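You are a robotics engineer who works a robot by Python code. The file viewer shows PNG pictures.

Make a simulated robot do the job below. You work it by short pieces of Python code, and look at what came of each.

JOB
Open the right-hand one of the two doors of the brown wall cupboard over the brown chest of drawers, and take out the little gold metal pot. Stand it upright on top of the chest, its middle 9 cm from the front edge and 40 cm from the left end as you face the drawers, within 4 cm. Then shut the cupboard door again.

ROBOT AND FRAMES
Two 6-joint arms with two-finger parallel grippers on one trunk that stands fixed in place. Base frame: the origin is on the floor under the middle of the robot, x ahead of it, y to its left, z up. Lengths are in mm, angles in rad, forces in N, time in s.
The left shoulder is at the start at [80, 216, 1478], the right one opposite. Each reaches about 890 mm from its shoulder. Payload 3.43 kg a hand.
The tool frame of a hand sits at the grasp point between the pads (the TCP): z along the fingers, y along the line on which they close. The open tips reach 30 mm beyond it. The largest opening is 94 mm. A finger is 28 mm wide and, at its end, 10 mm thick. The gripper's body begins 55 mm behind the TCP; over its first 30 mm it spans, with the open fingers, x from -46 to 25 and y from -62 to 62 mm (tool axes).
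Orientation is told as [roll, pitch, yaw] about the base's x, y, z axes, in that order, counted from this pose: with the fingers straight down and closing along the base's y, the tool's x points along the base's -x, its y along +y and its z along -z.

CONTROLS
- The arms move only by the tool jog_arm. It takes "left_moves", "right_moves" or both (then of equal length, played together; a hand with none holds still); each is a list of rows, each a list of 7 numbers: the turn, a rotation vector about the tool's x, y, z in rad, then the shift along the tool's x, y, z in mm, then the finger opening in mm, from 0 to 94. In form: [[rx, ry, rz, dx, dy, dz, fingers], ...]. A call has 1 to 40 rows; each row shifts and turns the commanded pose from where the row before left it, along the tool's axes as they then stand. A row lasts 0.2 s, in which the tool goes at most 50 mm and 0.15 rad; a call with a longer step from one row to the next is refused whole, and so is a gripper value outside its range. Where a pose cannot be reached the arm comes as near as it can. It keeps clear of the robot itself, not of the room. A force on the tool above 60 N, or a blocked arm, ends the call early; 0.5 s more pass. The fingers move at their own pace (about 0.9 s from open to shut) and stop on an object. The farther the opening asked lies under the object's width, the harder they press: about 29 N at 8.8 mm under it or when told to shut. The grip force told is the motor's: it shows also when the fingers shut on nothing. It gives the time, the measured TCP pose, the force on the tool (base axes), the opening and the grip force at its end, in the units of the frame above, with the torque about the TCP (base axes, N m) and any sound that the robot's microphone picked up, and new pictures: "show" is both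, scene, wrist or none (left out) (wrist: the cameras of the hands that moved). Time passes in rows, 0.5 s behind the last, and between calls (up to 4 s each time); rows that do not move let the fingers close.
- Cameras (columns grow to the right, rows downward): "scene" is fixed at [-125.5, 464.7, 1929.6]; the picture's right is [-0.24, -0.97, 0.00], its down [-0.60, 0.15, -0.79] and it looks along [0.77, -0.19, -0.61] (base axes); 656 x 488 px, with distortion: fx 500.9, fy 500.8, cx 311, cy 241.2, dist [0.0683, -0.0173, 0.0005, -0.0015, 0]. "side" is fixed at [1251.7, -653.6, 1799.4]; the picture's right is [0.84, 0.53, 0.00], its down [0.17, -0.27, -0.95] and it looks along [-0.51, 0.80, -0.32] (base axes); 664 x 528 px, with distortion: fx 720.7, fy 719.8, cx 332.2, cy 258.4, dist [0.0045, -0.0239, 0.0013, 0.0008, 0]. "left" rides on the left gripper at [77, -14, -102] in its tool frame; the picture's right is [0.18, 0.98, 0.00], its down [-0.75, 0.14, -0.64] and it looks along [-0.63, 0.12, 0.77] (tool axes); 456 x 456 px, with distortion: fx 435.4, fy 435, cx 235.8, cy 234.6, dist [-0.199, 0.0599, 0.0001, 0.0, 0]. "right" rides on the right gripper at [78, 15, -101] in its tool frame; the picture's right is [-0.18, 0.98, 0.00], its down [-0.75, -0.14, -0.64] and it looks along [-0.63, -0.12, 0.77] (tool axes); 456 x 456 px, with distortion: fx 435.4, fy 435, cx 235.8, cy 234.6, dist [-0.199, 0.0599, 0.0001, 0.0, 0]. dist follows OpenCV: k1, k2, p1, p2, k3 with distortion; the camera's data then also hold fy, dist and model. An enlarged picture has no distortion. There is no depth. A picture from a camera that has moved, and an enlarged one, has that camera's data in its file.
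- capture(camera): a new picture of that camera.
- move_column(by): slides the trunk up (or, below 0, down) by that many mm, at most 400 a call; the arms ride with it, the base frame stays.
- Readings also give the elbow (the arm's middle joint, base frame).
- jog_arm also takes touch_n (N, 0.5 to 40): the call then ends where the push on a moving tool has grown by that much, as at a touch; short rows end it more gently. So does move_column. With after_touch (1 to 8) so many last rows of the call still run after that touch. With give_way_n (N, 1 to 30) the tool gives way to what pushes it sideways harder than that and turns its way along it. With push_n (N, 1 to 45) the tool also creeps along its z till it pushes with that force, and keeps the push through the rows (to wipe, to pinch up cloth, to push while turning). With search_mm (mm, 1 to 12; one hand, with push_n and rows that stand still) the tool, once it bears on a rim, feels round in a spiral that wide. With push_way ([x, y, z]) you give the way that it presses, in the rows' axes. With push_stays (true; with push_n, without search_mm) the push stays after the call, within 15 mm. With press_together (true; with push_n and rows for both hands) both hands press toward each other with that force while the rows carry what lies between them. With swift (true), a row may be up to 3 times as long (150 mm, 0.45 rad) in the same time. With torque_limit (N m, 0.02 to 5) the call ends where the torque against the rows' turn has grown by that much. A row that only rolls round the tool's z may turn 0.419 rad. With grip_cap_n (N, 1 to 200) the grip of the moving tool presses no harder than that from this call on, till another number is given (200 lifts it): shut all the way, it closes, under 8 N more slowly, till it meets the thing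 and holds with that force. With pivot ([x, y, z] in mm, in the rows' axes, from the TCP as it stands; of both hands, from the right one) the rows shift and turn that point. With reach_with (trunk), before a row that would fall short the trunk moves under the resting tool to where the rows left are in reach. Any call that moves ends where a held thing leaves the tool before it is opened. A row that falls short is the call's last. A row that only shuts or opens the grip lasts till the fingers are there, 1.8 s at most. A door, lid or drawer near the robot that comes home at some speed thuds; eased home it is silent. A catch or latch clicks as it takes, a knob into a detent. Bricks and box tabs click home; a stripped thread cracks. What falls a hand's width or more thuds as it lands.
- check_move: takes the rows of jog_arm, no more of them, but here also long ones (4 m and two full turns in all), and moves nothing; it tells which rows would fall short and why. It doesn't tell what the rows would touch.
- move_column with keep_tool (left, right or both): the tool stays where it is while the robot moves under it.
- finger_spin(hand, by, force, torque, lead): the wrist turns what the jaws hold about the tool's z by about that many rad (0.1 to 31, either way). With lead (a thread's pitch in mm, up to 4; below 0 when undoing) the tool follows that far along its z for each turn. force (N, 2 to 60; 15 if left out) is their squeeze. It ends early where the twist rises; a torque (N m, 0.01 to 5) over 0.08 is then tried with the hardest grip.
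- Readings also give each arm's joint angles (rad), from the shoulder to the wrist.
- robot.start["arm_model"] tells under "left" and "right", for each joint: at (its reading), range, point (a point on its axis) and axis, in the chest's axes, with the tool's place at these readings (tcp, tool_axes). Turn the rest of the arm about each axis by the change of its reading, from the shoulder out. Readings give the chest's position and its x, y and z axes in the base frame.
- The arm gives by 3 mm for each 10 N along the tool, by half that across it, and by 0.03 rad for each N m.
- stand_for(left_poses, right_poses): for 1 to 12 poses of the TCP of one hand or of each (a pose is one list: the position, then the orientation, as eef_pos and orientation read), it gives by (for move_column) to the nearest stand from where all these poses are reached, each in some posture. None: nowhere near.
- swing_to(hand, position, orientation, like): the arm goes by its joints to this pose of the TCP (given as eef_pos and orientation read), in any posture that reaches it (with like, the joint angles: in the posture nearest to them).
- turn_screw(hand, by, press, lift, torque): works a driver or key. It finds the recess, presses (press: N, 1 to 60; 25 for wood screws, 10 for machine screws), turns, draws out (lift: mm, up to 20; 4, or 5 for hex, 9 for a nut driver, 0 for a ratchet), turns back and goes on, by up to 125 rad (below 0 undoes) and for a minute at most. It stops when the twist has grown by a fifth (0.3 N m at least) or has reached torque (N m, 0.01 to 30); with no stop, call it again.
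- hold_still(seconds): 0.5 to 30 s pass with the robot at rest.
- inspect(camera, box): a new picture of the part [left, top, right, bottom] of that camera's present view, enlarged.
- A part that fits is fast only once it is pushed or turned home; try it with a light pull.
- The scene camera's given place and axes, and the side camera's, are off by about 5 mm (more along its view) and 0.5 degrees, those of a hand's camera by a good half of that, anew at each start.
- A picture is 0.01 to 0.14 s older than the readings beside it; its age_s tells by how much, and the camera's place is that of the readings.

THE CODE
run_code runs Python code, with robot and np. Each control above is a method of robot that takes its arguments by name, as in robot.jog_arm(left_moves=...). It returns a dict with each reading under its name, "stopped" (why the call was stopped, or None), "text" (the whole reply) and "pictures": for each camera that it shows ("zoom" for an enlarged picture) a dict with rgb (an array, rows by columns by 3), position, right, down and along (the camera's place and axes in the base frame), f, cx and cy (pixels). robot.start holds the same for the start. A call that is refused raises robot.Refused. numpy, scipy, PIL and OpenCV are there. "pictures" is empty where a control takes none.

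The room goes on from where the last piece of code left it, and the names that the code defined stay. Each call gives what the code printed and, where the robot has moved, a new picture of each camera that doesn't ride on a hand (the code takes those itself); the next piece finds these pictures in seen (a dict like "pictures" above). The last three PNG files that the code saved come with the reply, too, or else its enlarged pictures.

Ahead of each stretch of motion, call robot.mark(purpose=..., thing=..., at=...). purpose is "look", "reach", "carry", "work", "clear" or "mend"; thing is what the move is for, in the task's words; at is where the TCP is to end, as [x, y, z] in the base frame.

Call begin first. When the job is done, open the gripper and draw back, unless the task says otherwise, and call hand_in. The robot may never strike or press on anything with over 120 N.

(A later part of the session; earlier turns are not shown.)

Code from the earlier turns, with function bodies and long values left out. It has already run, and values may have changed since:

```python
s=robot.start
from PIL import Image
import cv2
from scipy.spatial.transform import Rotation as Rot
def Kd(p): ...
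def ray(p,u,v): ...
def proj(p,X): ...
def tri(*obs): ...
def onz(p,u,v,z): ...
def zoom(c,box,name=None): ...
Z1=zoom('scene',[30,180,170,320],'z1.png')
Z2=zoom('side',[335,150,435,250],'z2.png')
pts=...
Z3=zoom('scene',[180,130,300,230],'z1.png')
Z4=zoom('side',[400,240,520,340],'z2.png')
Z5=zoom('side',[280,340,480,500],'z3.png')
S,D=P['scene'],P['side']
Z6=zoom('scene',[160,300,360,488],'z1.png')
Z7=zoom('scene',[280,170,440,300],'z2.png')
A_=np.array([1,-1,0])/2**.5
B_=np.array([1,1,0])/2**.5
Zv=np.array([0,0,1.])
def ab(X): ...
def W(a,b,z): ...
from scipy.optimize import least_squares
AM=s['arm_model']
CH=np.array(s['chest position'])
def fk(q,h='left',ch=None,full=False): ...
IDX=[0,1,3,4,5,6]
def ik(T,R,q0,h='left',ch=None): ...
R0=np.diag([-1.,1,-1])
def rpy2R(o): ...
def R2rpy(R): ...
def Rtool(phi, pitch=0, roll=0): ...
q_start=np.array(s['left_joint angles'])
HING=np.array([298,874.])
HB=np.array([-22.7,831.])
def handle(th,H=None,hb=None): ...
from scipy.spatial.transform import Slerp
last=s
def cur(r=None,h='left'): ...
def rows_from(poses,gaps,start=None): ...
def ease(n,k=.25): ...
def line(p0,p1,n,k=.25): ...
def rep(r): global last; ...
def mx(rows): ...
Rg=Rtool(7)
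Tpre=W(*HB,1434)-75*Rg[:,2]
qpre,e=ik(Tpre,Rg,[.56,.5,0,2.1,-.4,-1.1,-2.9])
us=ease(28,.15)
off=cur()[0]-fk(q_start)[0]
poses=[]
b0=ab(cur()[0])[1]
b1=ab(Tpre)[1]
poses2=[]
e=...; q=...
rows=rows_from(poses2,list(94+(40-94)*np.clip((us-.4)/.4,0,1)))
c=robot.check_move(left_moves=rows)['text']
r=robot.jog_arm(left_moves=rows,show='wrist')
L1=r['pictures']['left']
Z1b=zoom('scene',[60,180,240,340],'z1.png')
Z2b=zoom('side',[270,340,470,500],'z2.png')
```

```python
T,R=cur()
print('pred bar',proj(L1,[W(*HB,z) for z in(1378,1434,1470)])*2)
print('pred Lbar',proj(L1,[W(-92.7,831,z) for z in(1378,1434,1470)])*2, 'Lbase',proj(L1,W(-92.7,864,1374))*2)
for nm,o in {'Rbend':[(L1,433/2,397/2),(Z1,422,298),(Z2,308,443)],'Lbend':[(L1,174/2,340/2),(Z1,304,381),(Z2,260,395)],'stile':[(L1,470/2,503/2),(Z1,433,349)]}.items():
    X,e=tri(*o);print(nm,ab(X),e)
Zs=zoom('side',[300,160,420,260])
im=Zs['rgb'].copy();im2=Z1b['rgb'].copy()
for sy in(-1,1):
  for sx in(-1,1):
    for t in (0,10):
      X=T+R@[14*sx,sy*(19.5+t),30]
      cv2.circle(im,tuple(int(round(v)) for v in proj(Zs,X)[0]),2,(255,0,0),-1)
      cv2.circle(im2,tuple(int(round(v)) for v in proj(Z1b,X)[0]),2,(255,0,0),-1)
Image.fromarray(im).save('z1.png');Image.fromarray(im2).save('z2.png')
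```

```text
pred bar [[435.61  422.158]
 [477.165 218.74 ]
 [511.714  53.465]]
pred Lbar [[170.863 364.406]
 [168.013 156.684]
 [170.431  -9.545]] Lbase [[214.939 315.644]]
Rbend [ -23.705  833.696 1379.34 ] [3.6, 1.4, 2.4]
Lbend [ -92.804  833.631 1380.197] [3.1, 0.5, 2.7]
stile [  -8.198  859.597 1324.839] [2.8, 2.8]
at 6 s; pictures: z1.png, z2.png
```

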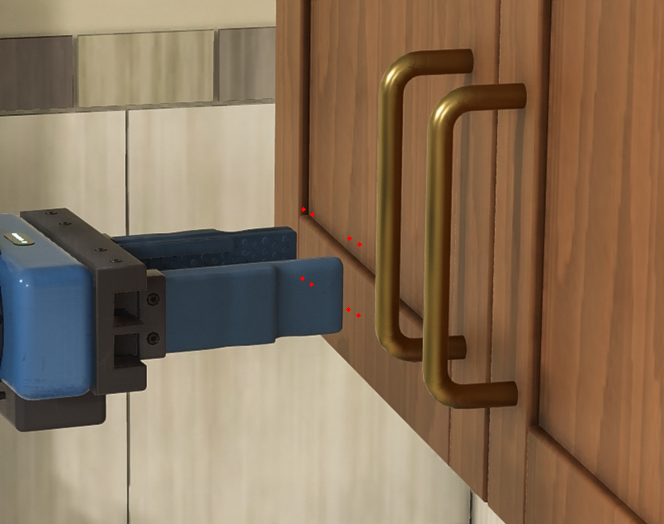

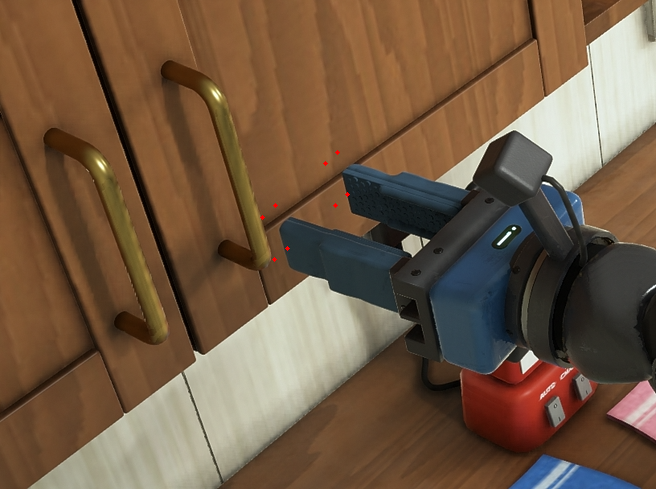

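```python
X,e=tri((Z1b,355,163),(Zs,343,262));print(ab(X),ab(T+R@[14,29.5,30]),e)
X,e=tri((Z1b,291,217),(Zs,297,231));print(ab(X),ab(T+R@[14,-19.5,30]),e)
print(proj(L1,[T+R@[14,19.5,30],T+R@[14,-19.5,30],T+R@[14,19.5,26]])*2)
T1,R1=T,R
Tr,Rr=cur(h='right')
Za=zoom('scene',[380,80,480,160]);Zb=zoom('side',[175,180,285,265])
for i,Zp in enumerate((Za,Zb)):
  im=Zp['rgb'].copy()
  for sy in(-1,1):
    for sx in(-1,1):
      for t in (0,10):
        X=Tr+Rr@[14*sx,sy*(47+t),30];uv=proj(Zp,X)[0];print(i,sx,sy,t,uv)
        cv2.circle(im,tuple(int(round(v)) for v in uv),1,(255,0,0),-1)
  Image.fromarray(im).save(f'z{i+1}.png')
```

```text
[  14.239  782.547 1441.6  ] [  10.662  790.109 1447.707] [0.4, 0.4]
[ -35.976  777.459 1441.706] [ -37.991  784.282 1447.705] [0.3, 0.3]
[[600.963 271.91 ]
 [369.681 232.419]
 [603.925 283.092]]
0 -1 -1 0 [412.59  306.404]
0 -1 -1 10 [442.941 302.907]
0 1 -1 0 [454.769 346.834]
0 1 -1 10 [485.745 343.17 ]
0 -1 1 0 [121.031 339.992]
0 -1 1 10 [ 89.333 343.644]
0 1 1 0 [157.053 382.051]
0 1 1 10 [124.668 385.882]
1 -1 -1 0 [256.109 407.41 ]
1 -1 -1 10 [224.952 419.377]
1 1 -1 0 [157.68  386.816]
1 1 -1 10 [126.153 398.426]
1 -1 1 0 [524.731 304.229]
1 -1 1 10 [550.96  294.154]
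1 1 1 0 [429.834 286.589]
1 1 1 10 [456.441 276.79 ]
at 6 s; pictures: z1.png, z2.png
```

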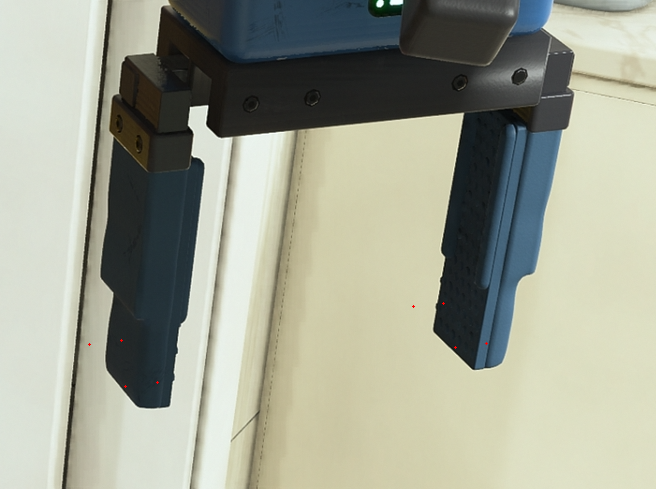

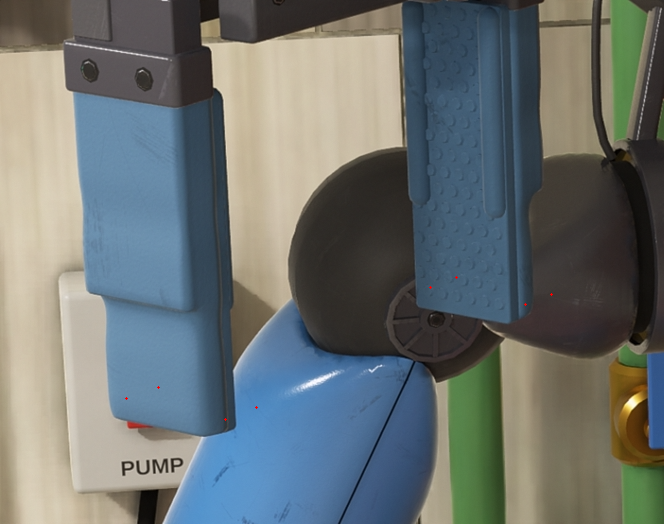

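```python
T0,R0s=cur(s)
def tip(T,R,g,sx,sy,t): return T+R@[14*sx,sy*(g/2+t),29.5]
known={'scene':[(Za,(433,329),tip(Tr,Rr,94,-1,-1,0)),(Za,(474,370),tip(Tr,Rr,94,1,-1,0)),(Za,(172,408),tip(Tr,Rr,94,1,1,0)),(Za,(139,409),tip(Tr,Rr,94,1,1,10)),(Za,(105,368),tip(Tr,Rr,94,-1,1,10)),
 (Z1b,(355,163),tip(T1,R1,39,1,1,10)),(Z1b,(343,172),tip(T1,R1,39,1,1,0)),(Z1b,(291,216),tip(T1,R1,39,1,-1,0)),(Z1b,(352,213),tip(T1,R1,39,-1,1,0))],
'side':[(Zb,(236,430),tip(Tr,Rr,94,-1,-1,0)),(Zb,(110,419),tip(Tr,Rr,94,1,-1,10)),(Zb,(510,323),tip(Tr,Rr,94,-1,1,0)),(Zb,(417,306),tip(Tr,Rr,94,1,1,0)),
 (Zs,(344,261),tip(T1,R1,39,1,1,10)),(Zs,(343,332),tip(T1,R1,39,-1,1,10)),(Zs,(297,231),tip(T1,R1,39,1,-1,0)),
 (Z5,(50,435),tip(T0,R0s,94,1,-1,10)),(Z5,(105,440),tip(T0,R0s,94,-1,-1,0)),(Z5,(164,336),tip(T0,R0s,94,1,1,0)),(Z5,(207,346),tip(T0,R0s,94,-1,1,0))]}
ties=[((Z1,*a),(Z2,*b)) for a,b in pts.values()][:4]+[((Z3,229,306),(Z4,241,220)),((Z3,244,399),(Z4,236,361)),((Z6,283,297),(Z5,224,456)),((Z6,108,213),(Z5,509,405))]
def adj(p,x):
    p=dict(p);Rc=Rot.from_rotvec(x[:3]).as_matrix()
    for k in('right','down','along'): p[k]=Rc@np.array(p[k])
    p['position']=np.array(p['position'])+x[3:];return p
def res(x):
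    c={'scene':x[:6],'side':x[6:]};o=[]
    for k in known:
        for p,uv,X in known[k]:
            oo,rr=ray(adj(p,c[k]),*uv);o+=list(np.cross(rr,X-oo)/1.5)
    for a,b in ties:
        o1,r1=ray(adj(a[0],c['scene']),*a[1:]);o2,r2=ray(adj(b[0],c['side']),*b[1:]);n=np.cross(r1,r2);o.append((o1-o2)@n/np.linalg.norm(n)/1.5)
    return np.r_[o,x/np.tile([.007]*3+[5]*3,2)]
fit=least_squares(res,np.zeros(12),x_scale=np.tile([.007]*3+[5]*3,2));XC=fit.x;print(XC,np.abs(fit.fun).max())
sc=lambda p:adj(p,XC[:6]);sd=lambda p:adj(p,XC[6:])
def t2(a,b):
    X,e=tri((sc(a[0]),*a[1:]),(sd(b[0]),*b[1:]));return ab(X),e
for k,(a,b) in pts.items(): print(k,*t2((Z1,*a),(Z2,*b)))
for a,b in ties[4:]+[((Z3,312,349),(Z4,296,418))]: print(*t2(a,b))
print('bar mid',t2((Z1,396,200),(Z2,306,300)))
for z in (875,880,885):
    print(z,' FL',ab(onz(sd(Z2b),76,108,z)),'BL',ab(onz(sd(Z2b),602,54,z)),'front',ab(onz(sd(Z2b),229,523,z)),ab(onz(sc(Z6),181,487,z)),'FR',ab(onz(sc(Z7),513,197,z)),'BR',ab(onz(sc(Z7),100,66,z)))
```

```text
[ 0.002 -0.007  0.005 -4.2    2.268  3.74   0.003  0.001 -0.003  0.458
  0.82   1.806] 1.0186290658485275
Rtop_base [ -26.464  870.167 1499.902] [0.0, 0.0]
Rbot_base [ -26.159  870.479 1379.304] [0.3, 0.3]
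Ltop_base [ -96.54   870.525 1500.075] [0.2, 0.2]
Lbot_base [ -96.308  870.825 1379.872] [0.1, 0.1]
Rtop_bend [ -25.401  838.015 1496.898] [0.0, 0.0]
Rbot_bend [ -25.906  839.685 1383.573] [0.9, 0.9]
Ltop_bend [ -96.827  838.766 1497.012] [0.3, 0.3]
Lbot_bend [ -95.812  839.851 1384.426] [1.1, 1.1]
[ 246.802  870.396 1373.159] [0.0, 0.0]
[ 248.678  870.515 1323.723] [0.1, 0.1]
[ 91.031 741.819 886.315] [0.2, 0.2]
[ 77.798 940.683 885.846] [0.1, 0.1]
[ 297.933  871.644 1322.891] [0.6, 0.6]
bar mid (array([ -25.539,  837.888, 1442.583]), [1.7, 1.7])
875  FL [-433.049  714.587  875.   ] BL [-431.648 1188.368  875.   ] front [138.673 712.558 875.   ] [-85.085 711.065 875.   ] FR [1036.709  710.046  875.   ] BR [1035.765 1182.905  875.   ]
880  FL [-423.44   713.017  880.   ] BL [-422.046 1184.24   880.   ] front [145.196 710.999 880.   ] [-86.676 708.833 880.   ] FR [1029.818  707.818  880.   ] BR [1028.878 1178.443  880.   ]
885  FL [-413.831  711.448  885.   ] BL [-412.444 1180.113  885.   ] front [151.719 709.441 885.   ] [-88.268 706.6   885.   ] FR [1022.927  705.59   885.   ] BR [1021.992 1173.981  885.   ]
at 6 s; pictures: none, as the robot has not moved
```

```python
HB=np.array([-24.7,837.5]);HING=np.array([296,880.]);ZH=1437
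Tg=W(*HB,ZH)-11*Rg[:,2]
rows=rows_from(line(cur(),(Tg,Rg),6),[40,40,40,34,28,24])+[[0,0,0,0,0,0,0]]+[[0,0,0,0,0,0,0]]*2
robot.mark(purpose='reach',thing="handle of the cupboard's right-hand door",at=[float(x) for x in Tg])
r=robot.jog_arm(left_moves=rows,show='wrist');rep(r)
L2=r['pictures']['left'];Image.fromarray(L2['rgb']).resize((912,912),Image.LANCZOS).save('l.png')
zoom('side',[300,160,420,260],'z1.png');
```

```text
stopped None | t 8.8 | ab [ -23.971  825.971 1438.1  ] phi 7.2 pitch 0.2 | F [-0.212 -0.495  0.8  ] M [ 0.014 -0.014  0.07 ] gap 10.0 grip 29.2 q [0.553, 0.56, 0.0, 2.016, -0.417, -1.049, -2.923] chest [-0.6, 0.2, 1477.3]
at 9 s; pictures: scene, side, l.png, z1.png
```

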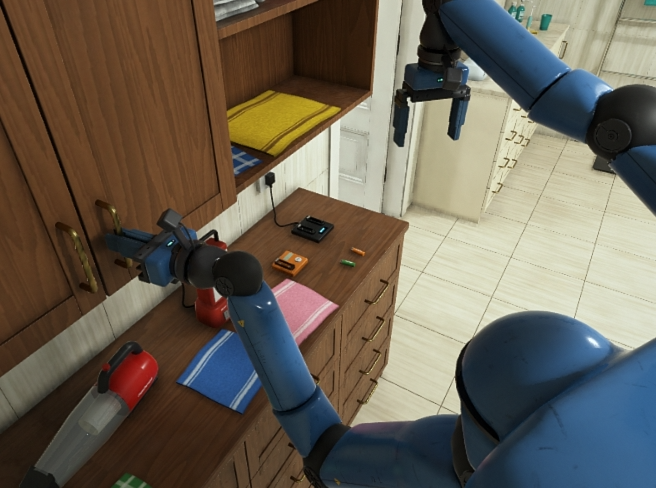

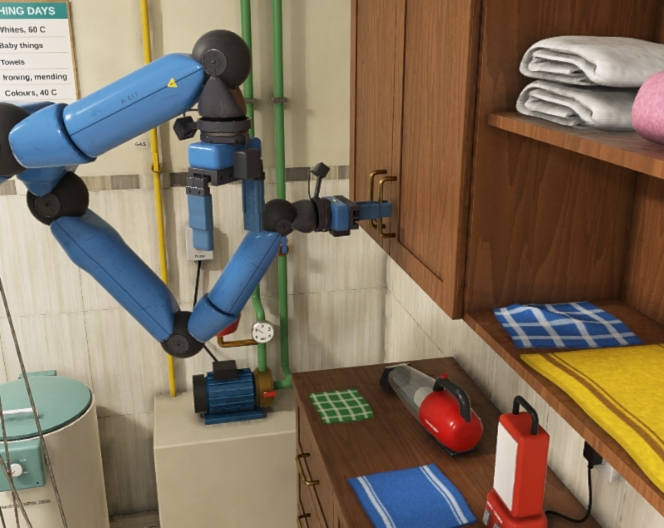

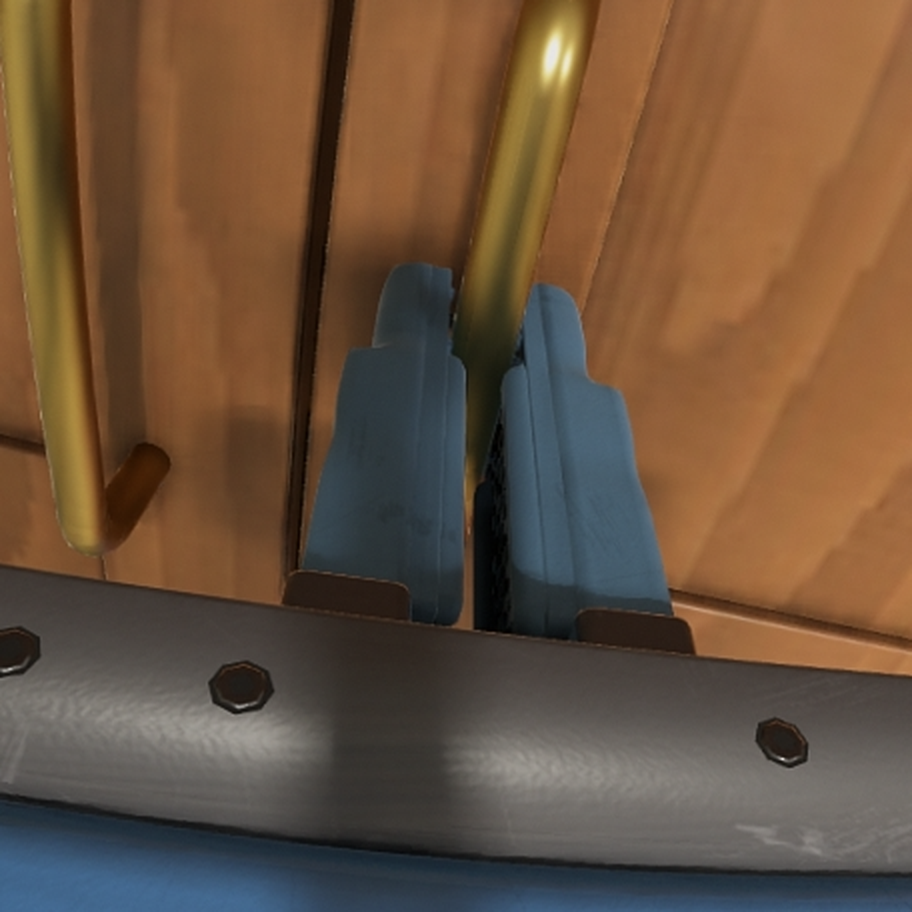

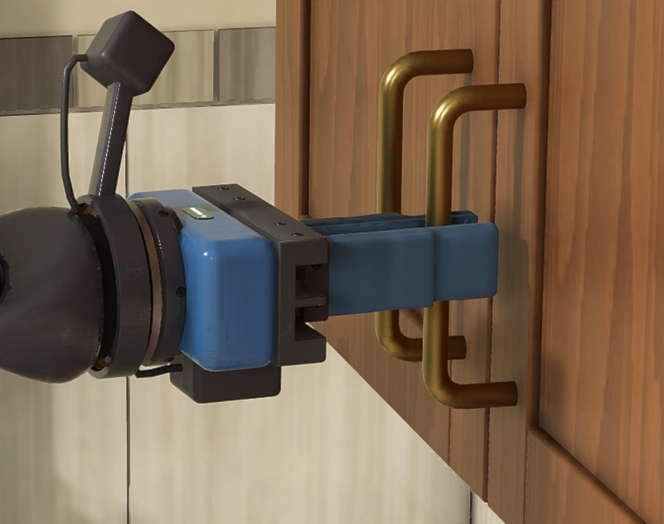

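```python
T,R=cur();HB=ab(T+11*R[:,2])[:2];ZH=T[2]-.5;print(HB)
def doorpose(th,H=None,d=11):
    R=Rtool(7+th*23/76);return (W(*handle(th,H),ZH)-d*R[:,2],R)
q=np.array(last['left_joint angles'])
for th in range(0,85,10):
    q,e=ik(*doorpose(th),q);print(th,q,round(e,1))
ths=[.4,1.2,2.5,4.5,7,10,13.5,17,20.5,24,27.5,31,33.5,35]
rows=rows_from([doorpose(t) for t in ths],0)
print(robot.check_move(left_moves=rows_from([doorpose(t) for t in range(4,80,4)],0))['text'])
robot.mark(purpose='work',thing="the cupboard's right-hand door",at=[float(x) for x in doorpose(76)[0]])
r=robot.jog_arm(left_moves=rows,show='wrist');rep(r);print([l for l in r['text'].split('\n') if not l.startswith(('left_','right_'))])
L3=r['pictures']['left'];Image.fromarray(L3['rgb']).resize((912,912),Image.LANCZOS).save('l.png')
Z4b=zoom('side',[400,240,520,340],'z1.png');Z3b=zoom('scene',[180,130,300,230],'z2.png')
```

```text
[-25.344 836.885]
0 [ 0.554  0.558  0.     2.016 -0.412 -1.042 -2.925] 0.0
10 [ 0.462  0.48   0.     2.179 -0.551 -1.152 -2.897] 0.0
20 [ 0.325  0.426  0.     2.296 -0.733 -1.251 -2.866] 0.0
30 [ 0.151  0.399  0.     2.352 -0.952 -1.337 -2.827] 0.0
40 [-0.036  0.406  0.     2.338 -1.184 -1.414 -2.775] 0.0
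50 [-0.204  0.446  0.     2.253 -1.394 -1.488 -2.706] 0.0
60 [-0.331  0.517  0.     2.104 -1.558 -1.564 -2.621] 0.0
70 [-0.416  0.613  0.     1.899 -1.67  -1.643 -2.517] 0.0
80 [-0.465  0.736  0.     1.642 -1.734 -1.726 -2.391] 0.0
every row is in reach
stopped None | t 12.0 | ab [  56.498  645.659 1437.   ] phi 18.2 pitch -0.0 | F [-6.576 -4.738 -0.1  ] M [-0.049  0.049  0.26 ] gap 10.0 grip 29.1 q [0.056, 0.391, 0.0, 2.361, -1.077, -1.379, -2.8] chest [-3.3, -0.1, 1478.3]
['clock: 12.0', "left joints allow a turn about the tool's z of: [0.175, -5.76]", 'trunk travel left (down, up): [-809.0, 31.0]', 'chest position: [-3.3, -0.1, 1478.3]', 'chest axes: [[1.0, 0.0002, 0.0018], [-0.0002, 1.0, -0.0003], [-0.0018, 0.0003, 1.0]]']
at 12 s; pictures: scene, side, l.png, z1.png, z2.png
```

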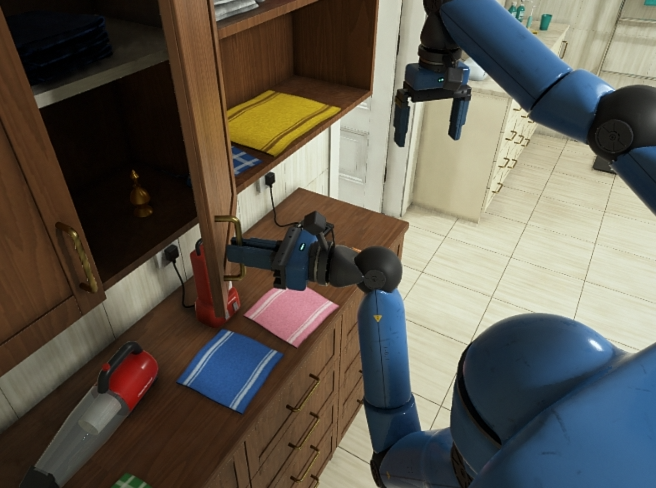

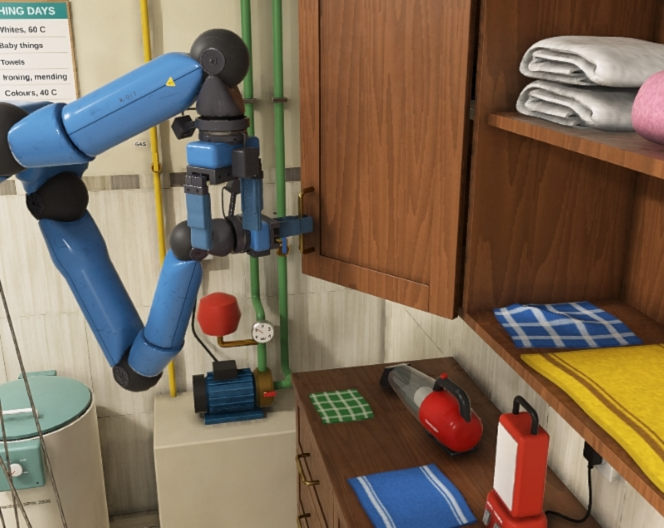

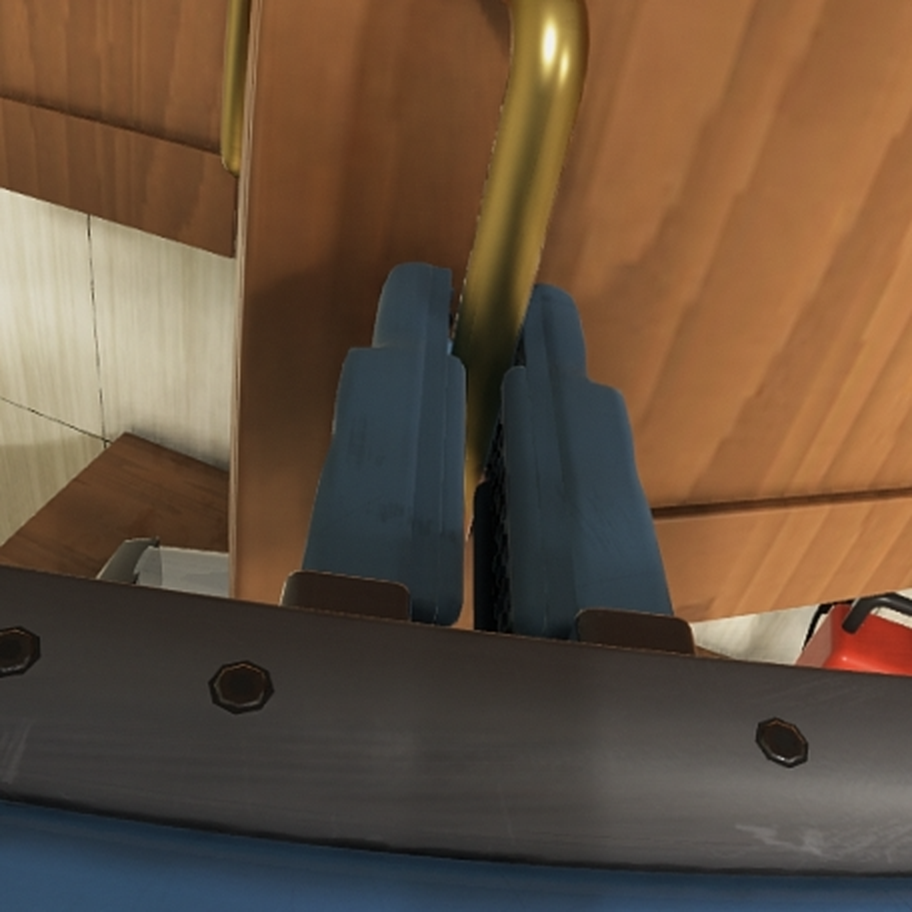

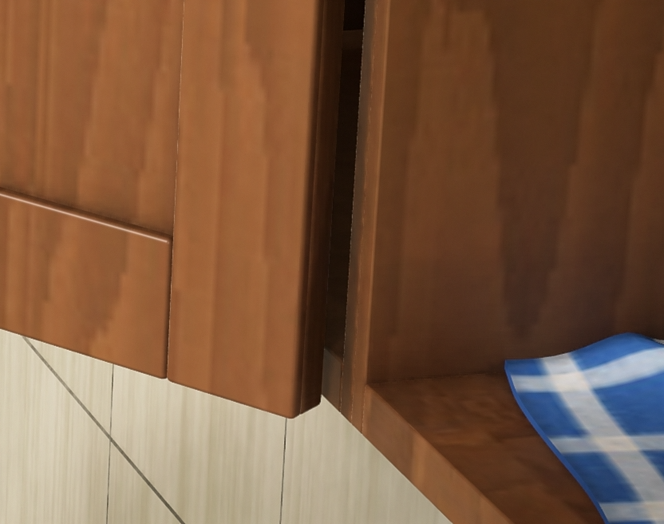

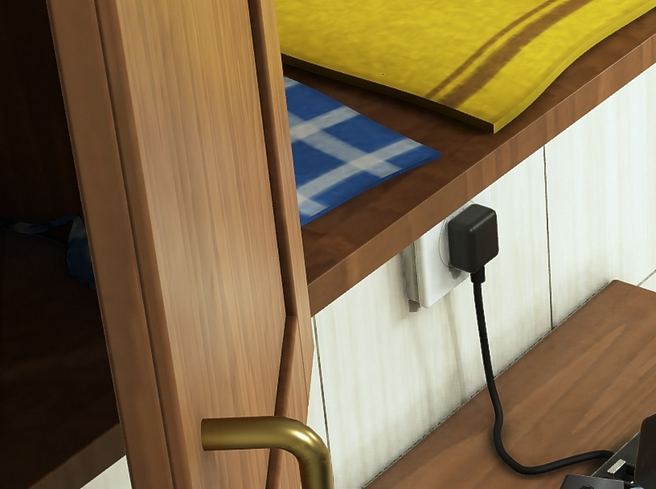

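```python
Zp=zoom('scene',[100,160,180,230]);Zq=zoom('scene',[20,0,240,290])
def br(im,g=.55): return (255*(im/255.)**g).astype(np.uint8)
Image.fromarray(br(Zp['rgb'],.7)).save('z1.png');Image.fromarray(br(Zq['rgb'],.7)).save('z2.png')
print(t2((Z3,440,155),(D,1030/2,694/2)))
o,rr=ray(sd(Z4),369,383);print(ab(o+rr*(890-o@B_)/(rr@B_)))
print(ab(onz(sc(S),143,212,1340)))
```

```text
(array([ 451.332,  907.779, 1340.147]), [0.3, 0.3])
[ 312.544  890.    1339.741]
[ 143.672  995.257 1340.   ]
at 12 s; pictures: z1.png, z2.png
```

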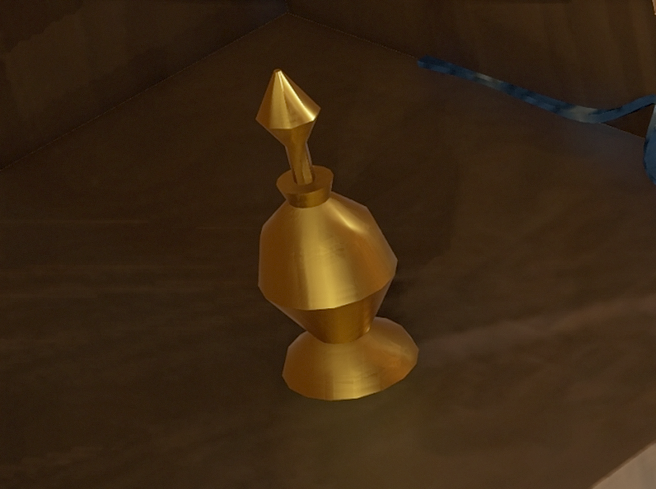

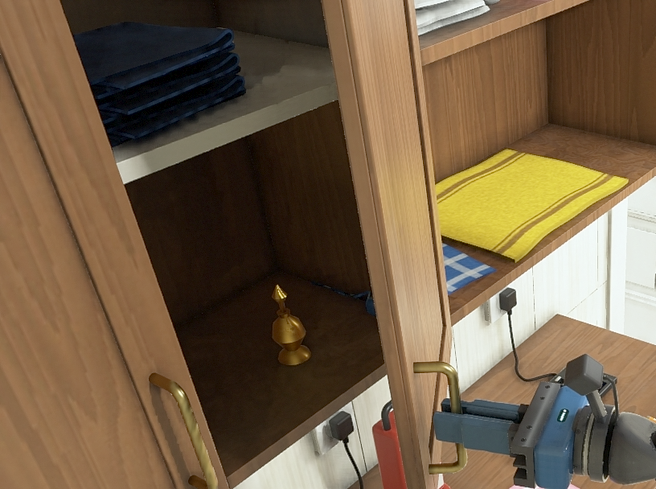

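```python
HING=np.array([297,871.])
T,R=cur();bar=ab(T+11*R[:,2])[:2]
def ang(v): return np.degrees(np.arctan2(v[1],v[0]))
th0=(ang(bar-HING)-ang(HB-HING))%360;print(th0,np.linalg.norm(bar-HING),np.linalg.norm(HB-HING))
ths=th0+(72-th0)*ease(13,.25)
rows=rows_from([doorpose(t) for t in ths],0);print(mx(rows))
robot.mark(purpose='work',thing="the cupboard's right-hand door",at=[float(x) for x in doorpose(72)[0]])
r=robot.jog_arm(left_moves=rows,show='wrist');rep(r);print(ab(doorpose(72)[0]))
L4=r['pictures']['left'];Image.fromarray(L4['rgb']).resize((912,912),Image.LANCZOS).save('l.png')
Zh=zoom('scene',[270,190,430,330],'z1.png')
```

```text
35.33670007644591 325.08594670070426 324.14467263381346
(13, np.float64(0.018150561055226173), np.float64(19.576273643323432))
stopped None | t 14.9 | ab [ 237.517  542.28  1437.4  ] phi 28.4 pitch -0.3 | F [-0.778 -3.465  1.8  ] M [ 0.184 -0.127  0.15 ] gap 10.0 grip 29.3 q [-0.44, 0.614, 0.0, 1.887, -1.695, -1.656, -2.501] chest [-1.5, -0.0, 1477.8]
[ 235.133  544.25  1437.6  ]
at 15 s; pictures: scene, side, l.png, z1.png
```

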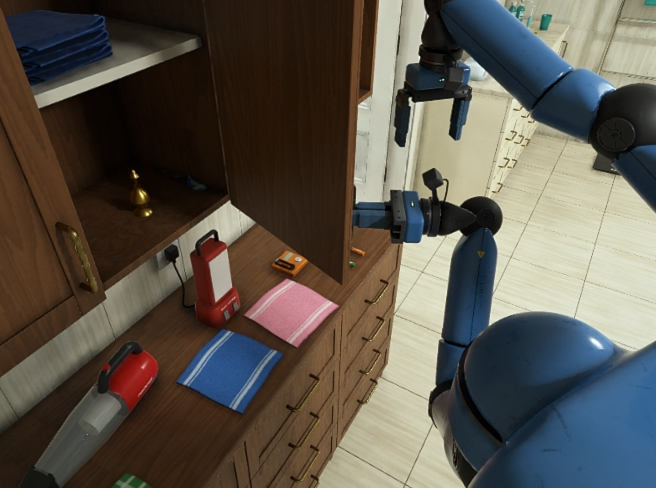

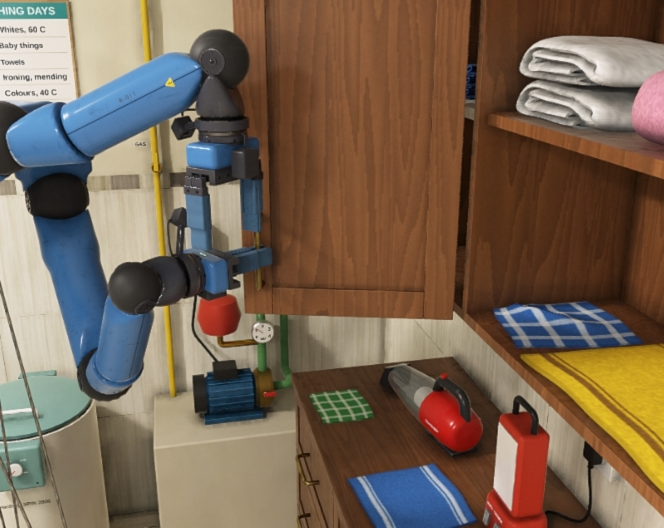

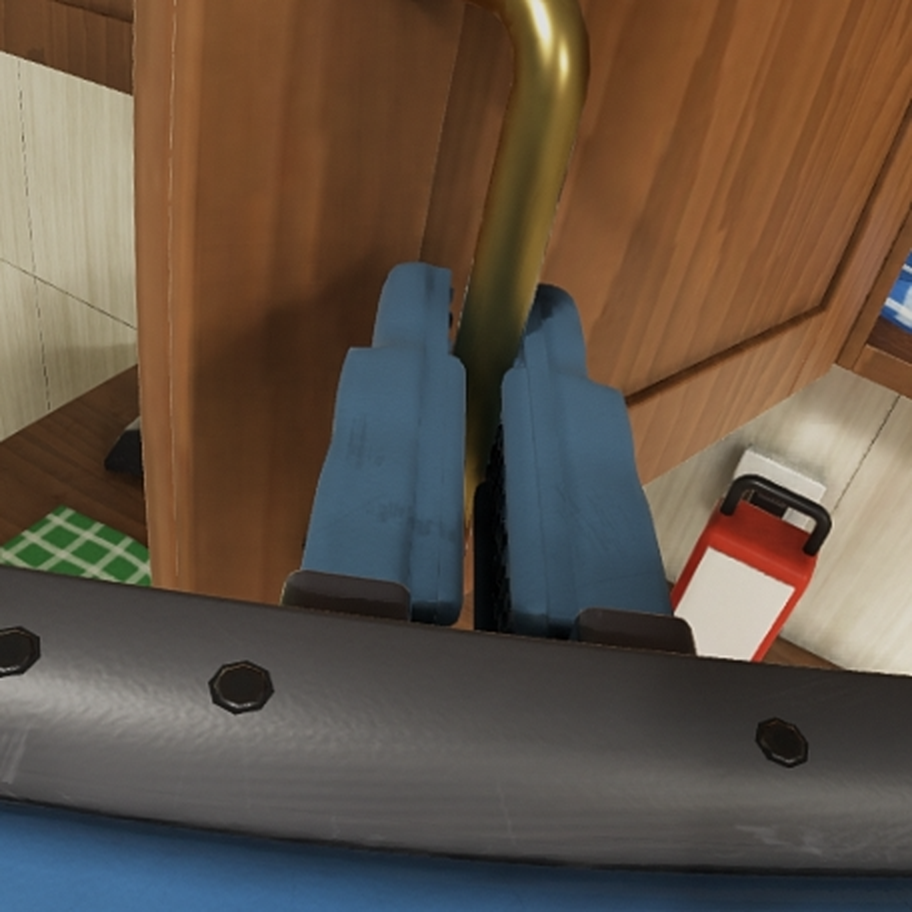

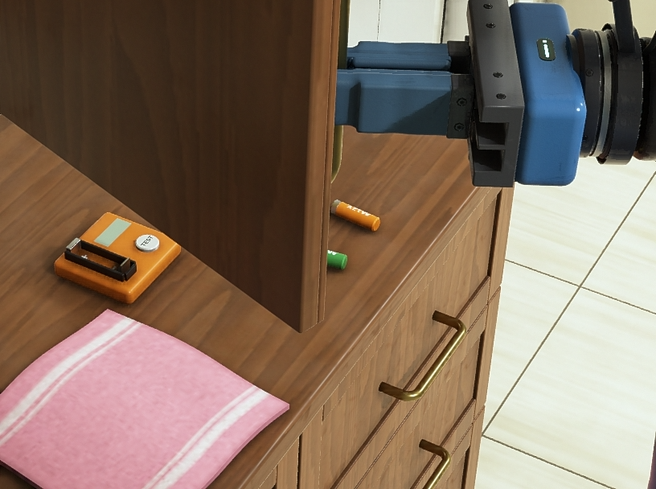

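```python
Topen,Ropen=cur()
Zp=zoom('scene',[100,160,180,230],'z1.png');Zq=zoom('scene',[20,0,260,300],'z2.png')
p=sc(Zp)
c=onz(p,351,358,1340);print('base c',ab(c))
for uv in((283,377),(419,349),(335,401),(380,392),(295,393),(410,372)): print(ab(onz(p,*uv,1340)))
def onaxis(p,uv,c):
    o,rr=ray(p,*uv);t=((c-o)[:2]@rr[:2])/(rr[:2]@rr[:2]);X=o+t*rr;return round(X[2],1),round(np.linalg.norm((X-c)[:2]),1)
for n,uv in dict(tip=(278,69),knobL=(256,121),knobR=(320,108),mouthL=(277,188),mouthR=(333,175),shL=(261,236),shR=(368,210),bellyL=(258,286),bellyR=(397,260),waistR=(371,328)).items(): print(n,onaxis(p,uv,c))
o,rr=ray(sd(D),978/2,229/2);print('open shelf',ab(o+rr*(905-o@B_)/(rr@B_)))
print('door corners',ab(onz(sc(Zh),302,333,1323.5)),ab(onz(sc(Zh),324,322,1323.5)))
```

```text
base c [ 146.338  996.151 1340.   ]
[ 128.578 1006.074 1340.   ]
[ 160.423  982.107 1340.   ]
[ 127.584  983.329 1340.   ]
[ 137.84   975.349 1340.   ]
[ 124.44   996.644 1340.   ]
[ 150.079  975.413 1340.   ]
tip (np.float64(1439.0), np.float64(0.4))
knobL (np.float64(1424.1), np.float64(9.7))
knobR (np.float64(1424.5), np.float64(8.2))
mouthL (np.float64(1401.6), np.float64(8.6))
mouthR (np.float64(1402.3), np.float64(7.3))
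shL (np.float64(1387.2), np.float64(16.2))
shR (np.float64(1388.8), np.float64(14.6))
bellyL (np.float64(1371.0), np.float64(20.5))
bellyR (np.float64(1370.4), np.float64(19.4))
waistR (np.float64(1348.9), np.float64(7.6))
open shelf [ 313.288  905.    1666.798]
door corners [ 175.093  537.305 1323.5  ] [ 188.344  531.558 1323.5  ]
at 15 s; pictures: z1.png, z2.png
```

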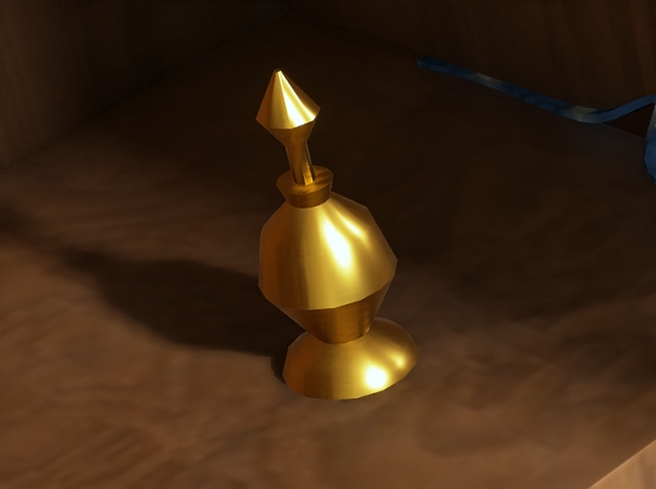

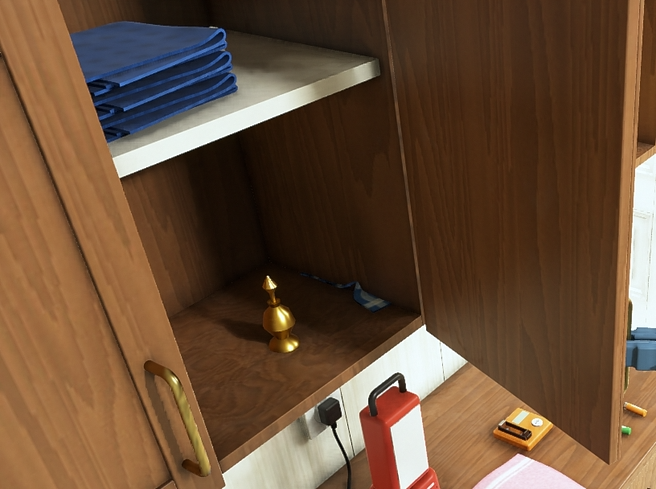

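```python
from scipy.interpolate import PchipInterpolator,CubicSpline
def path(wps,n,k=.2):
    w=np.array(wps,float);d=np.r_[0,np.cumsum(np.linalg.norm(np.diff(w[:,:5],axis=0)*[1,1,1,2,2],axis=1))]
    f=PchipInterpolator(d,w);x=f(ease(n,k)*d[-1])
    return [(W(*v[:3]),Rtool(v[3],v[4])) for v in x],[float(v[5]) for v in x]
def handpts(T,R,g):
    p=[]
    for sy in(-1,1):
        for x in(-14,14):
            for z,t in((30,10),(5,16),(-25,18),(-55,18)): p+=[(x,sy*(g/2+t),z),(x,sy*g/2,z)]
        for x in(-46,25):
            for z in(-55,-85,-115): p+=[(x,sy*62,z),(x,sy*30,z),(x,0,z)]
    p+=[(100,-14,-102),(77,-34,-90),(77,8,-90),(77,-14,-78)]
    return np.array([ab(T+R@np.array(v,float)) for v in p])
def doordist(X,th):
    c,sn=np.cos(np.radians(th)),np.sin(np.radians(th));d=X[:,:2]-HING
    u=c*d[:,0]+sn*d[:,1];v=-sn*d[:,0]+c*d[:,1]
    return np.sqrt(np.maximum(0,np.maximum(-357-u,u))**2+np.maximum(0,np.maximum(-v,v-19))**2+np.maximum(0,1323-X[:,2])**2)
def audit(poses,gaps,th=72.3):
    q=np.array(last['left_joint angles'])
    for (T,R),g in zip(poses,gaps):
        q,e=ik(T,R,q);pp=fk(q,full=True)[2];hp=handpts(T,R,g)
        arm=np.array([ab(pp[3]+(pp[5]-pp[3])*u) for u in np.linspace(0,1,8)]+[ab(pp[6])])
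        print(ab(T).round(0),'g%.0f'%g,q[IDX].round(2),'e%.0f'%e,'door hand %.0f arm %.0f'%(doordist(hp,th).min(),doordist(arm,th).min()-55),'low %.0f'%hp[:,2].min(),'elb',ab(pp[3]).round(0))
POT=np.array([144.7,995,1372.]);Rp=Rtool(-5,25)
Tp=W(*POT)-10*Rp[:,2];Tpp=Tp-75*Rp[:,2]
t0=ab(Topen);zz=ab(Ropen[:,2])
wps=[[*t0,28.4,0,26],[*(t0-45*zz),30,0,26],[235,475,1437,38,1,26],[165,465,1437,46,3,26],[95,500,1437,44,6,30],[45,575,1436,31,11,40],[40,670,1433,14,17,55],[85,805,1425,0,23,70],[*ab(Tpp),-5,25,72]]
poses,gaps=path(wps,28,.15)
audit(poses,gaps)
rows=rows_from(poses,gaps);print(mx(rows),robot.check_move(left_moves=rows)['text'])
```

```text
[ 245.  535. 1437.] g26 [-0.46  0.63  1.87 -1.71 -1.68 -2.51] e0 door hand 15 arm 111 low 1391 elb [ 133.  285. 1206.]
[ 254.  522. 1437.] g26 [-0.5   0.64  1.85 -1.74 -1.7  -2.5 ] e0 door hand 27 arm 127 low 1391 elb [ 139.  279. 1208.]
[ 259.  504. 1437.] g26 [-0.53  0.64  1.83 -1.78 -1.74 -2.49] e0 door hand 37 arm 144 low 1391 elb [ 143.  271. 1210.]
[ 246.  482. 1437.] g26 [-0.56  0.65  1.83 -1.87 -1.81 -2.52] e0 door hand 43 arm 154 low 1392 elb [ 146.  264. 1211.]
[ 224.  472. 1437.] g26 [-0.55  0.64  1.87 -1.94 -1.86 -2.55] e0 door hand 38 arm 148 low 1392 elb [ 143.  265. 1209.]
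[ 196.  467. 1437.] g26 [-0.54  0.61  1.93 -1.99 -1.88 -2.6 ] e0 door hand 26 arm 135 low 1393 elb [ 136.  268. 1203.]
[ 167.  465. 1437.] g26 [-0.51  0.58  2.01 -2.01 -1.88 -2.65] e0 door hand 35 arm 122 low 1394 elb [ 125.  270. 1195.]
[ 141.  471. 1437.] g27 [-0.48  0.55  2.11 -1.99 -1.86 -2.7 ] e0 door hand 43 arm 107 low 1395 elb [ 114.  274. 1187.]
[ 114.  485. 1437.] g28 [-0.43  0.52  2.19 -1.93 -1.82 -2.74] e0 door hand 40 arm 87 low 1396 elb [ 103.  283. 1182.]
[  93.  502. 1437.] g30 [-0.37  0.51  2.25 -1.86 -1.8  -2.77] e0 door hand 27 arm 71 low 1397 elb [  94.  293. 1178.]
[  73.  521. 1437.] g33 [-0.3   0.49  2.32 -1.75 -1.77 -2.81] e0 door hand 21 arm 59 low 1398 elb [  84.  304. 1176.]
[  56.  545. 1437.] g36 [-0.22  0.48  2.38 -1.6  -1.74 -2.86] e0 door hand 25 arm 50 low 1400 elb [  73.  317. 1174.]
[  46.  569. 1436.] g39 [-0.13  0.49  2.42 -1.44 -1.73 -2.9 ] e0 door hand 26 arm 41 low 1401 elb [  64.  331. 1174.]
[  43.  594. 1436.] g43 [-0.05  0.5   2.42 -1.28 -1.73 -2.93] e0 door hand 24 arm 34 low 1402 elb [  57.  346. 1177.]
[  41.  621. 1435.] g47 [ 0.03  0.52  2.42 -1.1  -1.73 -2.95] e0 door hand 26 arm 32 low 1404 elb [  48.  363. 1181.]
[  40.  648. 1434.] g52 [ 0.12  0.54  2.4  -0.93 -1.73 -2.97] e0 door hand 36 arm 37 low 1405 elb [  38.  381. 1186.]
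[  40.  674. 1433.] g56 [ 0.2   0.57  2.36 -0.78 -1.72 -2.98] e0 door hand 49 arm 45 low 1405 elb [  28.  397. 1191.]
[  44.  700. 1432.] g59 [ 0.26  0.6   2.3  -0.66 -1.7  -2.98] e0 door hand 58 arm 42 low 1406 elb [  21.  411. 1198.]
[  52.  727. 1430.] g63 [ 0.3   0.63  2.22 -0.57 -1.68 -2.98] e0 door hand 63 arm 40 low 1406 elb [  17.  424. 1206.]
[  62.  753. 1429.] g66 [ 0.33  0.67  2.14 -0.49 -1.64 -2.97] e0 door hand 65 arm 42 low 1405 elb [  15.  436. 1216.]
[  74.  779. 1427.] g69 [ 0.35  0.71  2.04 -0.43 -1.6  -2.97] e0 door hand 66 arm 47 low 1403 elb [  14.  447. 1226.]
[  85.  805. 1425.] g70 [ 0.37  0.74  1.94 -0.38 -1.55 -2.96] e0 door hand 66 arm 51 low 1400 elb [  15.  458. 1236.]
[  95.  830. 1422.] g71 [ 0.38  0.79  1.84 -0.35 -1.5  -2.96] e0 door hand 67 arm 53 low 1398 elb [  15.  468. 1247.]
[ 107.  856. 1419.] g71 [ 0.39  0.83  1.72 -0.32 -1.43 -2.95] e0 door hand 66 arm 55 low 1394 elb [  17.  478. 1260.]
[ 118.  880. 1415.] g72 [ 0.39  0.87  1.61 -0.3  -1.37 -2.94] e0 door hand 64 arm 55 low 1390 elb [  19.  487. 1273.]
[ 128.  899. 1412.] g72 [ 0.39  0.91  1.51 -0.29 -1.31 -2.93] e0 door hand 62 arm 53 low 1386 elb [  22.  494. 1284.]
[ 134.  912. 1409.] g72 [ 0.39  0.94  1.44 -0.29 -1.27 -2.92] e0 door hand 60 arm 52 low 1384 elb [  24.  498. 1293.]
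[ 138.  918. 1408.] g72 [ 0.39  0.95  1.4  -0.29 -1.25 -2.91] e0 door hand 59 arm 51 low 1383 elb [  25.  501. 1297.]
(28, np.float64(0.09403522509878817), np.float64(30.007117784171555)) every row is in reach
at 15 s; pictures: scene, side
```

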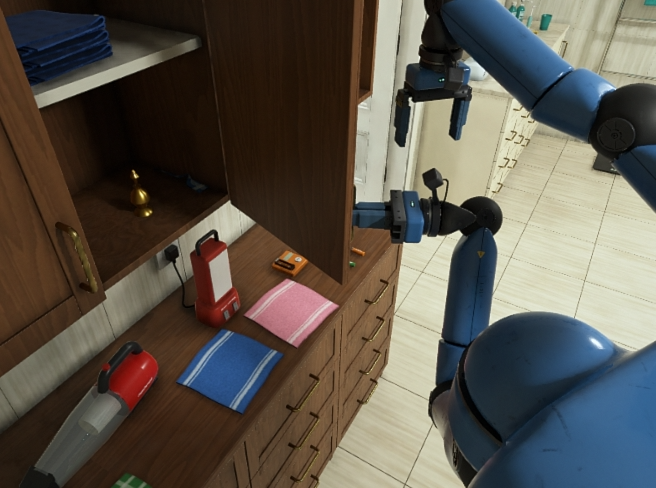

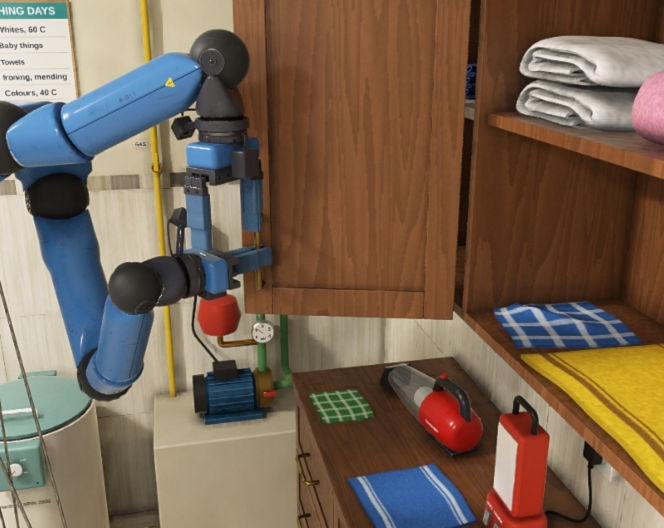

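```python
robot.mark(purpose='clear',thing="handle of the cupboard's right-hand door",at=[float(x) for x in Topen-45*Ropen[:,2]])
r=robot.jog_arm(left_moves=[[0,0,0,0,0,0,26]],show='wrist');rep(r)
L5=r['pictures']['left'];Image.fromarray(L5['rgb']).resize((912,912),Image.LANCZOS).save('l.png')
Rp=Rtool(-3,25);Tp=W(*POT)-10*Rp[:,2];Tpp=Tp-75*Rp[:,2]
Trel,Rrel=cur();t0=ab(Trel);zz=ab(Rrel[:,2])
wps=[[*t0,28.6,0,26],[*(t0-42*zz),30,0,26],[232,472,1437,38,1,26],[160,460,1437,46,3,26],[84,494,1437,46,6,30],[32,572,1436,34,11,40],[30,670,1433,17,17,55],[78,805,1425,3,23,70],[*ab(Tpp),-3,25,72]]
poses,gaps=path(wps,28,.15)
audit(poses,gaps)
```

```text
stopped None | t 16.4 | ab [ 238.083  544.26  1438.3  ] phi 28.3 pitch -0.3 | F [ 0.    -0.424 -0.2  ] M [0.014 0.014 0.02 ] gap 25.7 grip 0.2 q [-0.44, 0.614, 0.0, 1.888, -1.695, -1.655, -2.501] chest [-0.0, -0.3, 1478.0]
[ 245.  537. 1438.] g26 [-0.46  0.63  1.87 -1.71 -1.68 -2.5 ] e0 door hand 14 arm 110 low 1392 elb [ 134.  287. 1207.]
[ 254.  524. 1438.] g26 [-0.49  0.64  1.84 -1.74 -1.7  -2.5 ] e0 door hand 27 arm 126 low 1392 elb [ 140.  280. 1209.]
[ 258.  506. 1438.] g26 [-0.53  0.65  1.83 -1.79 -1.74 -2.5 ] e0 door hand 36 arm 143 low 1392 elb [ 144.  271. 1211.]
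[ 244.  481. 1437.] g26 [-0.56  0.64  1.84 -1.88 -1.81 -2.52] e0 door hand 43 arm 154 low 1392 elb [ 145.  264. 1210.]
[ 222.  469. 1437.] g26 [-0.56  0.63  1.88 -1.95 -1.86 -2.56] e0 door hand 39 arm 150 low 1392 elb [ 142.  263. 1207.]
[ 193.  463. 1437.] g26 [-0.54  0.61  1.94 -2.   -1.88 -2.61] e0 door hand 30 arm 138 low 1393 elb [ 134.  265. 1201.]
[ 164.  460. 1437.] g26 [-0.52  0.57  2.03 -2.02 -1.88 -2.66] e0 door hand 41 arm 125 low 1394 elb [ 124.  268. 1193.]
[ 135.  465. 1437.] g27 [-0.49  0.54  2.13 -2.   -1.86 -2.71] e0 door hand 51 arm 111 low 1395 elb [ 112.  271. 1185.]
[ 107.  478. 1437.] g28 [-0.44  0.51  2.21 -1.96 -1.83 -2.75] e0 door hand 45 arm 92 low 1396 elb [ 101.  280. 1180.]
[  84.  494. 1437.] g30 [-0.37  0.5   2.27 -1.9  -1.81 -2.78] e0 door hand 34 arm 75 low 1397 elb [  92.  292. 1177.]
[  63.  513. 1437.] g32 [-0.3   0.49  2.32 -1.8  -1.79 -2.82] e0 door hand 31 arm 63 low 1398 elb [  83.  303. 1175.]
[  45.  537. 1437.] g35 [-0.22  0.48  2.38 -1.66 -1.76 -2.86] e0 door hand 34 arm 54 low 1400 elb [  72.  316. 1173.]
[  33.  563. 1436.] g39 [-0.13  0.48  2.42 -1.49 -1.74 -2.9 ] e0 door hand 35 arm 46 low 1401 elb [  63.  331. 1174.]
[  31.  589. 1436.] g42 [-0.05  0.5   2.42 -1.34 -1.74 -2.92] e0 door hand 31 arm 38 low 1402 elb [  56.  346. 1177.]
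[  31.  616. 1435.] g47 [ 0.03  0.52  2.42 -1.17 -1.73 -2.94] e0 door hand 30 arm 36 low 1403 elb [  48.  363. 1181.]
[  30.  644. 1434.] g51 [ 0.12  0.54  2.4  -0.99 -1.73 -2.96] e0 door hand 41 arm 40 low 1404 elb [  38.  380. 1186.]
[  30.  671. 1433.] g55 [ 0.2   0.56  2.36 -0.84 -1.73 -2.97] e0 door hand 54 arm 44 low 1405 elb [  28.  396. 1191.]
[  33.  699. 1432.] g59 [ 0.26  0.59  2.3  -0.72 -1.71 -2.97] e0 door hand 63 arm 41 low 1406 elb [  21.  411. 1198.]
[  42.  726. 1430.] g63 [ 0.3   0.63  2.22 -0.62 -1.68 -2.96] e0 door hand 67 arm 39 low 1406 elb [  17.  424. 1207.]
[  53.  752. 1429.] g66 [ 0.33  0.67  2.13 -0.54 -1.65 -2.95] e0 door hand 68 arm 41 low 1405 elb [  16.  436. 1216.]
[  66.  779. 1427.] g69 [ 0.35  0.71  2.03 -0.48 -1.61 -2.95] e0 door hand 68 arm 45 low 1403 elb [  16.  447. 1226.]
[  78.  805. 1425.] g70 [ 0.36  0.75  1.93 -0.44 -1.56 -2.94] e0 door hand 68 arm 48 low 1400 elb [  16.  458. 1237.]
[  90.  831. 1422.] g71 [ 0.37  0.79  1.83 -0.4  -1.5  -2.93] e0 door hand 67 arm 50 low 1397 elb [  17.  468. 1248.]
[ 103.  856. 1419.] g71 [ 0.38  0.83  1.71 -0.37 -1.44 -2.92] e0 door hand 65 arm 50 low 1394 elb [  20.  477. 1261.]
[ 117.  881. 1415.] g72 [ 0.38  0.88  1.59 -0.35 -1.37 -2.91] e0 door hand 61 arm 48 low 1390 elb [  23.  487. 1275.]
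[ 128.  899. 1412.] g72 [ 0.38  0.92  1.5  -0.34 -1.32 -2.89] e0 door hand 58 arm 46 low 1386 elb [  26.  493. 1286.]
[ 136.  912. 1409.] g72 [ 0.38  0.94  1.42 -0.34 -1.27 -2.88] e0 door hand 55 arm 44 low 1384 elb [  29.  498. 1295.]
[ 141.  918. 1408.] g72 [ 0.38  0.96  1.38 -0.34 -1.25 -2.87] e0 door hand 53 arm 42 low 1383 elb [  30.  500. 1300.]
at 16 s; pictures: scene, side, l.png
```

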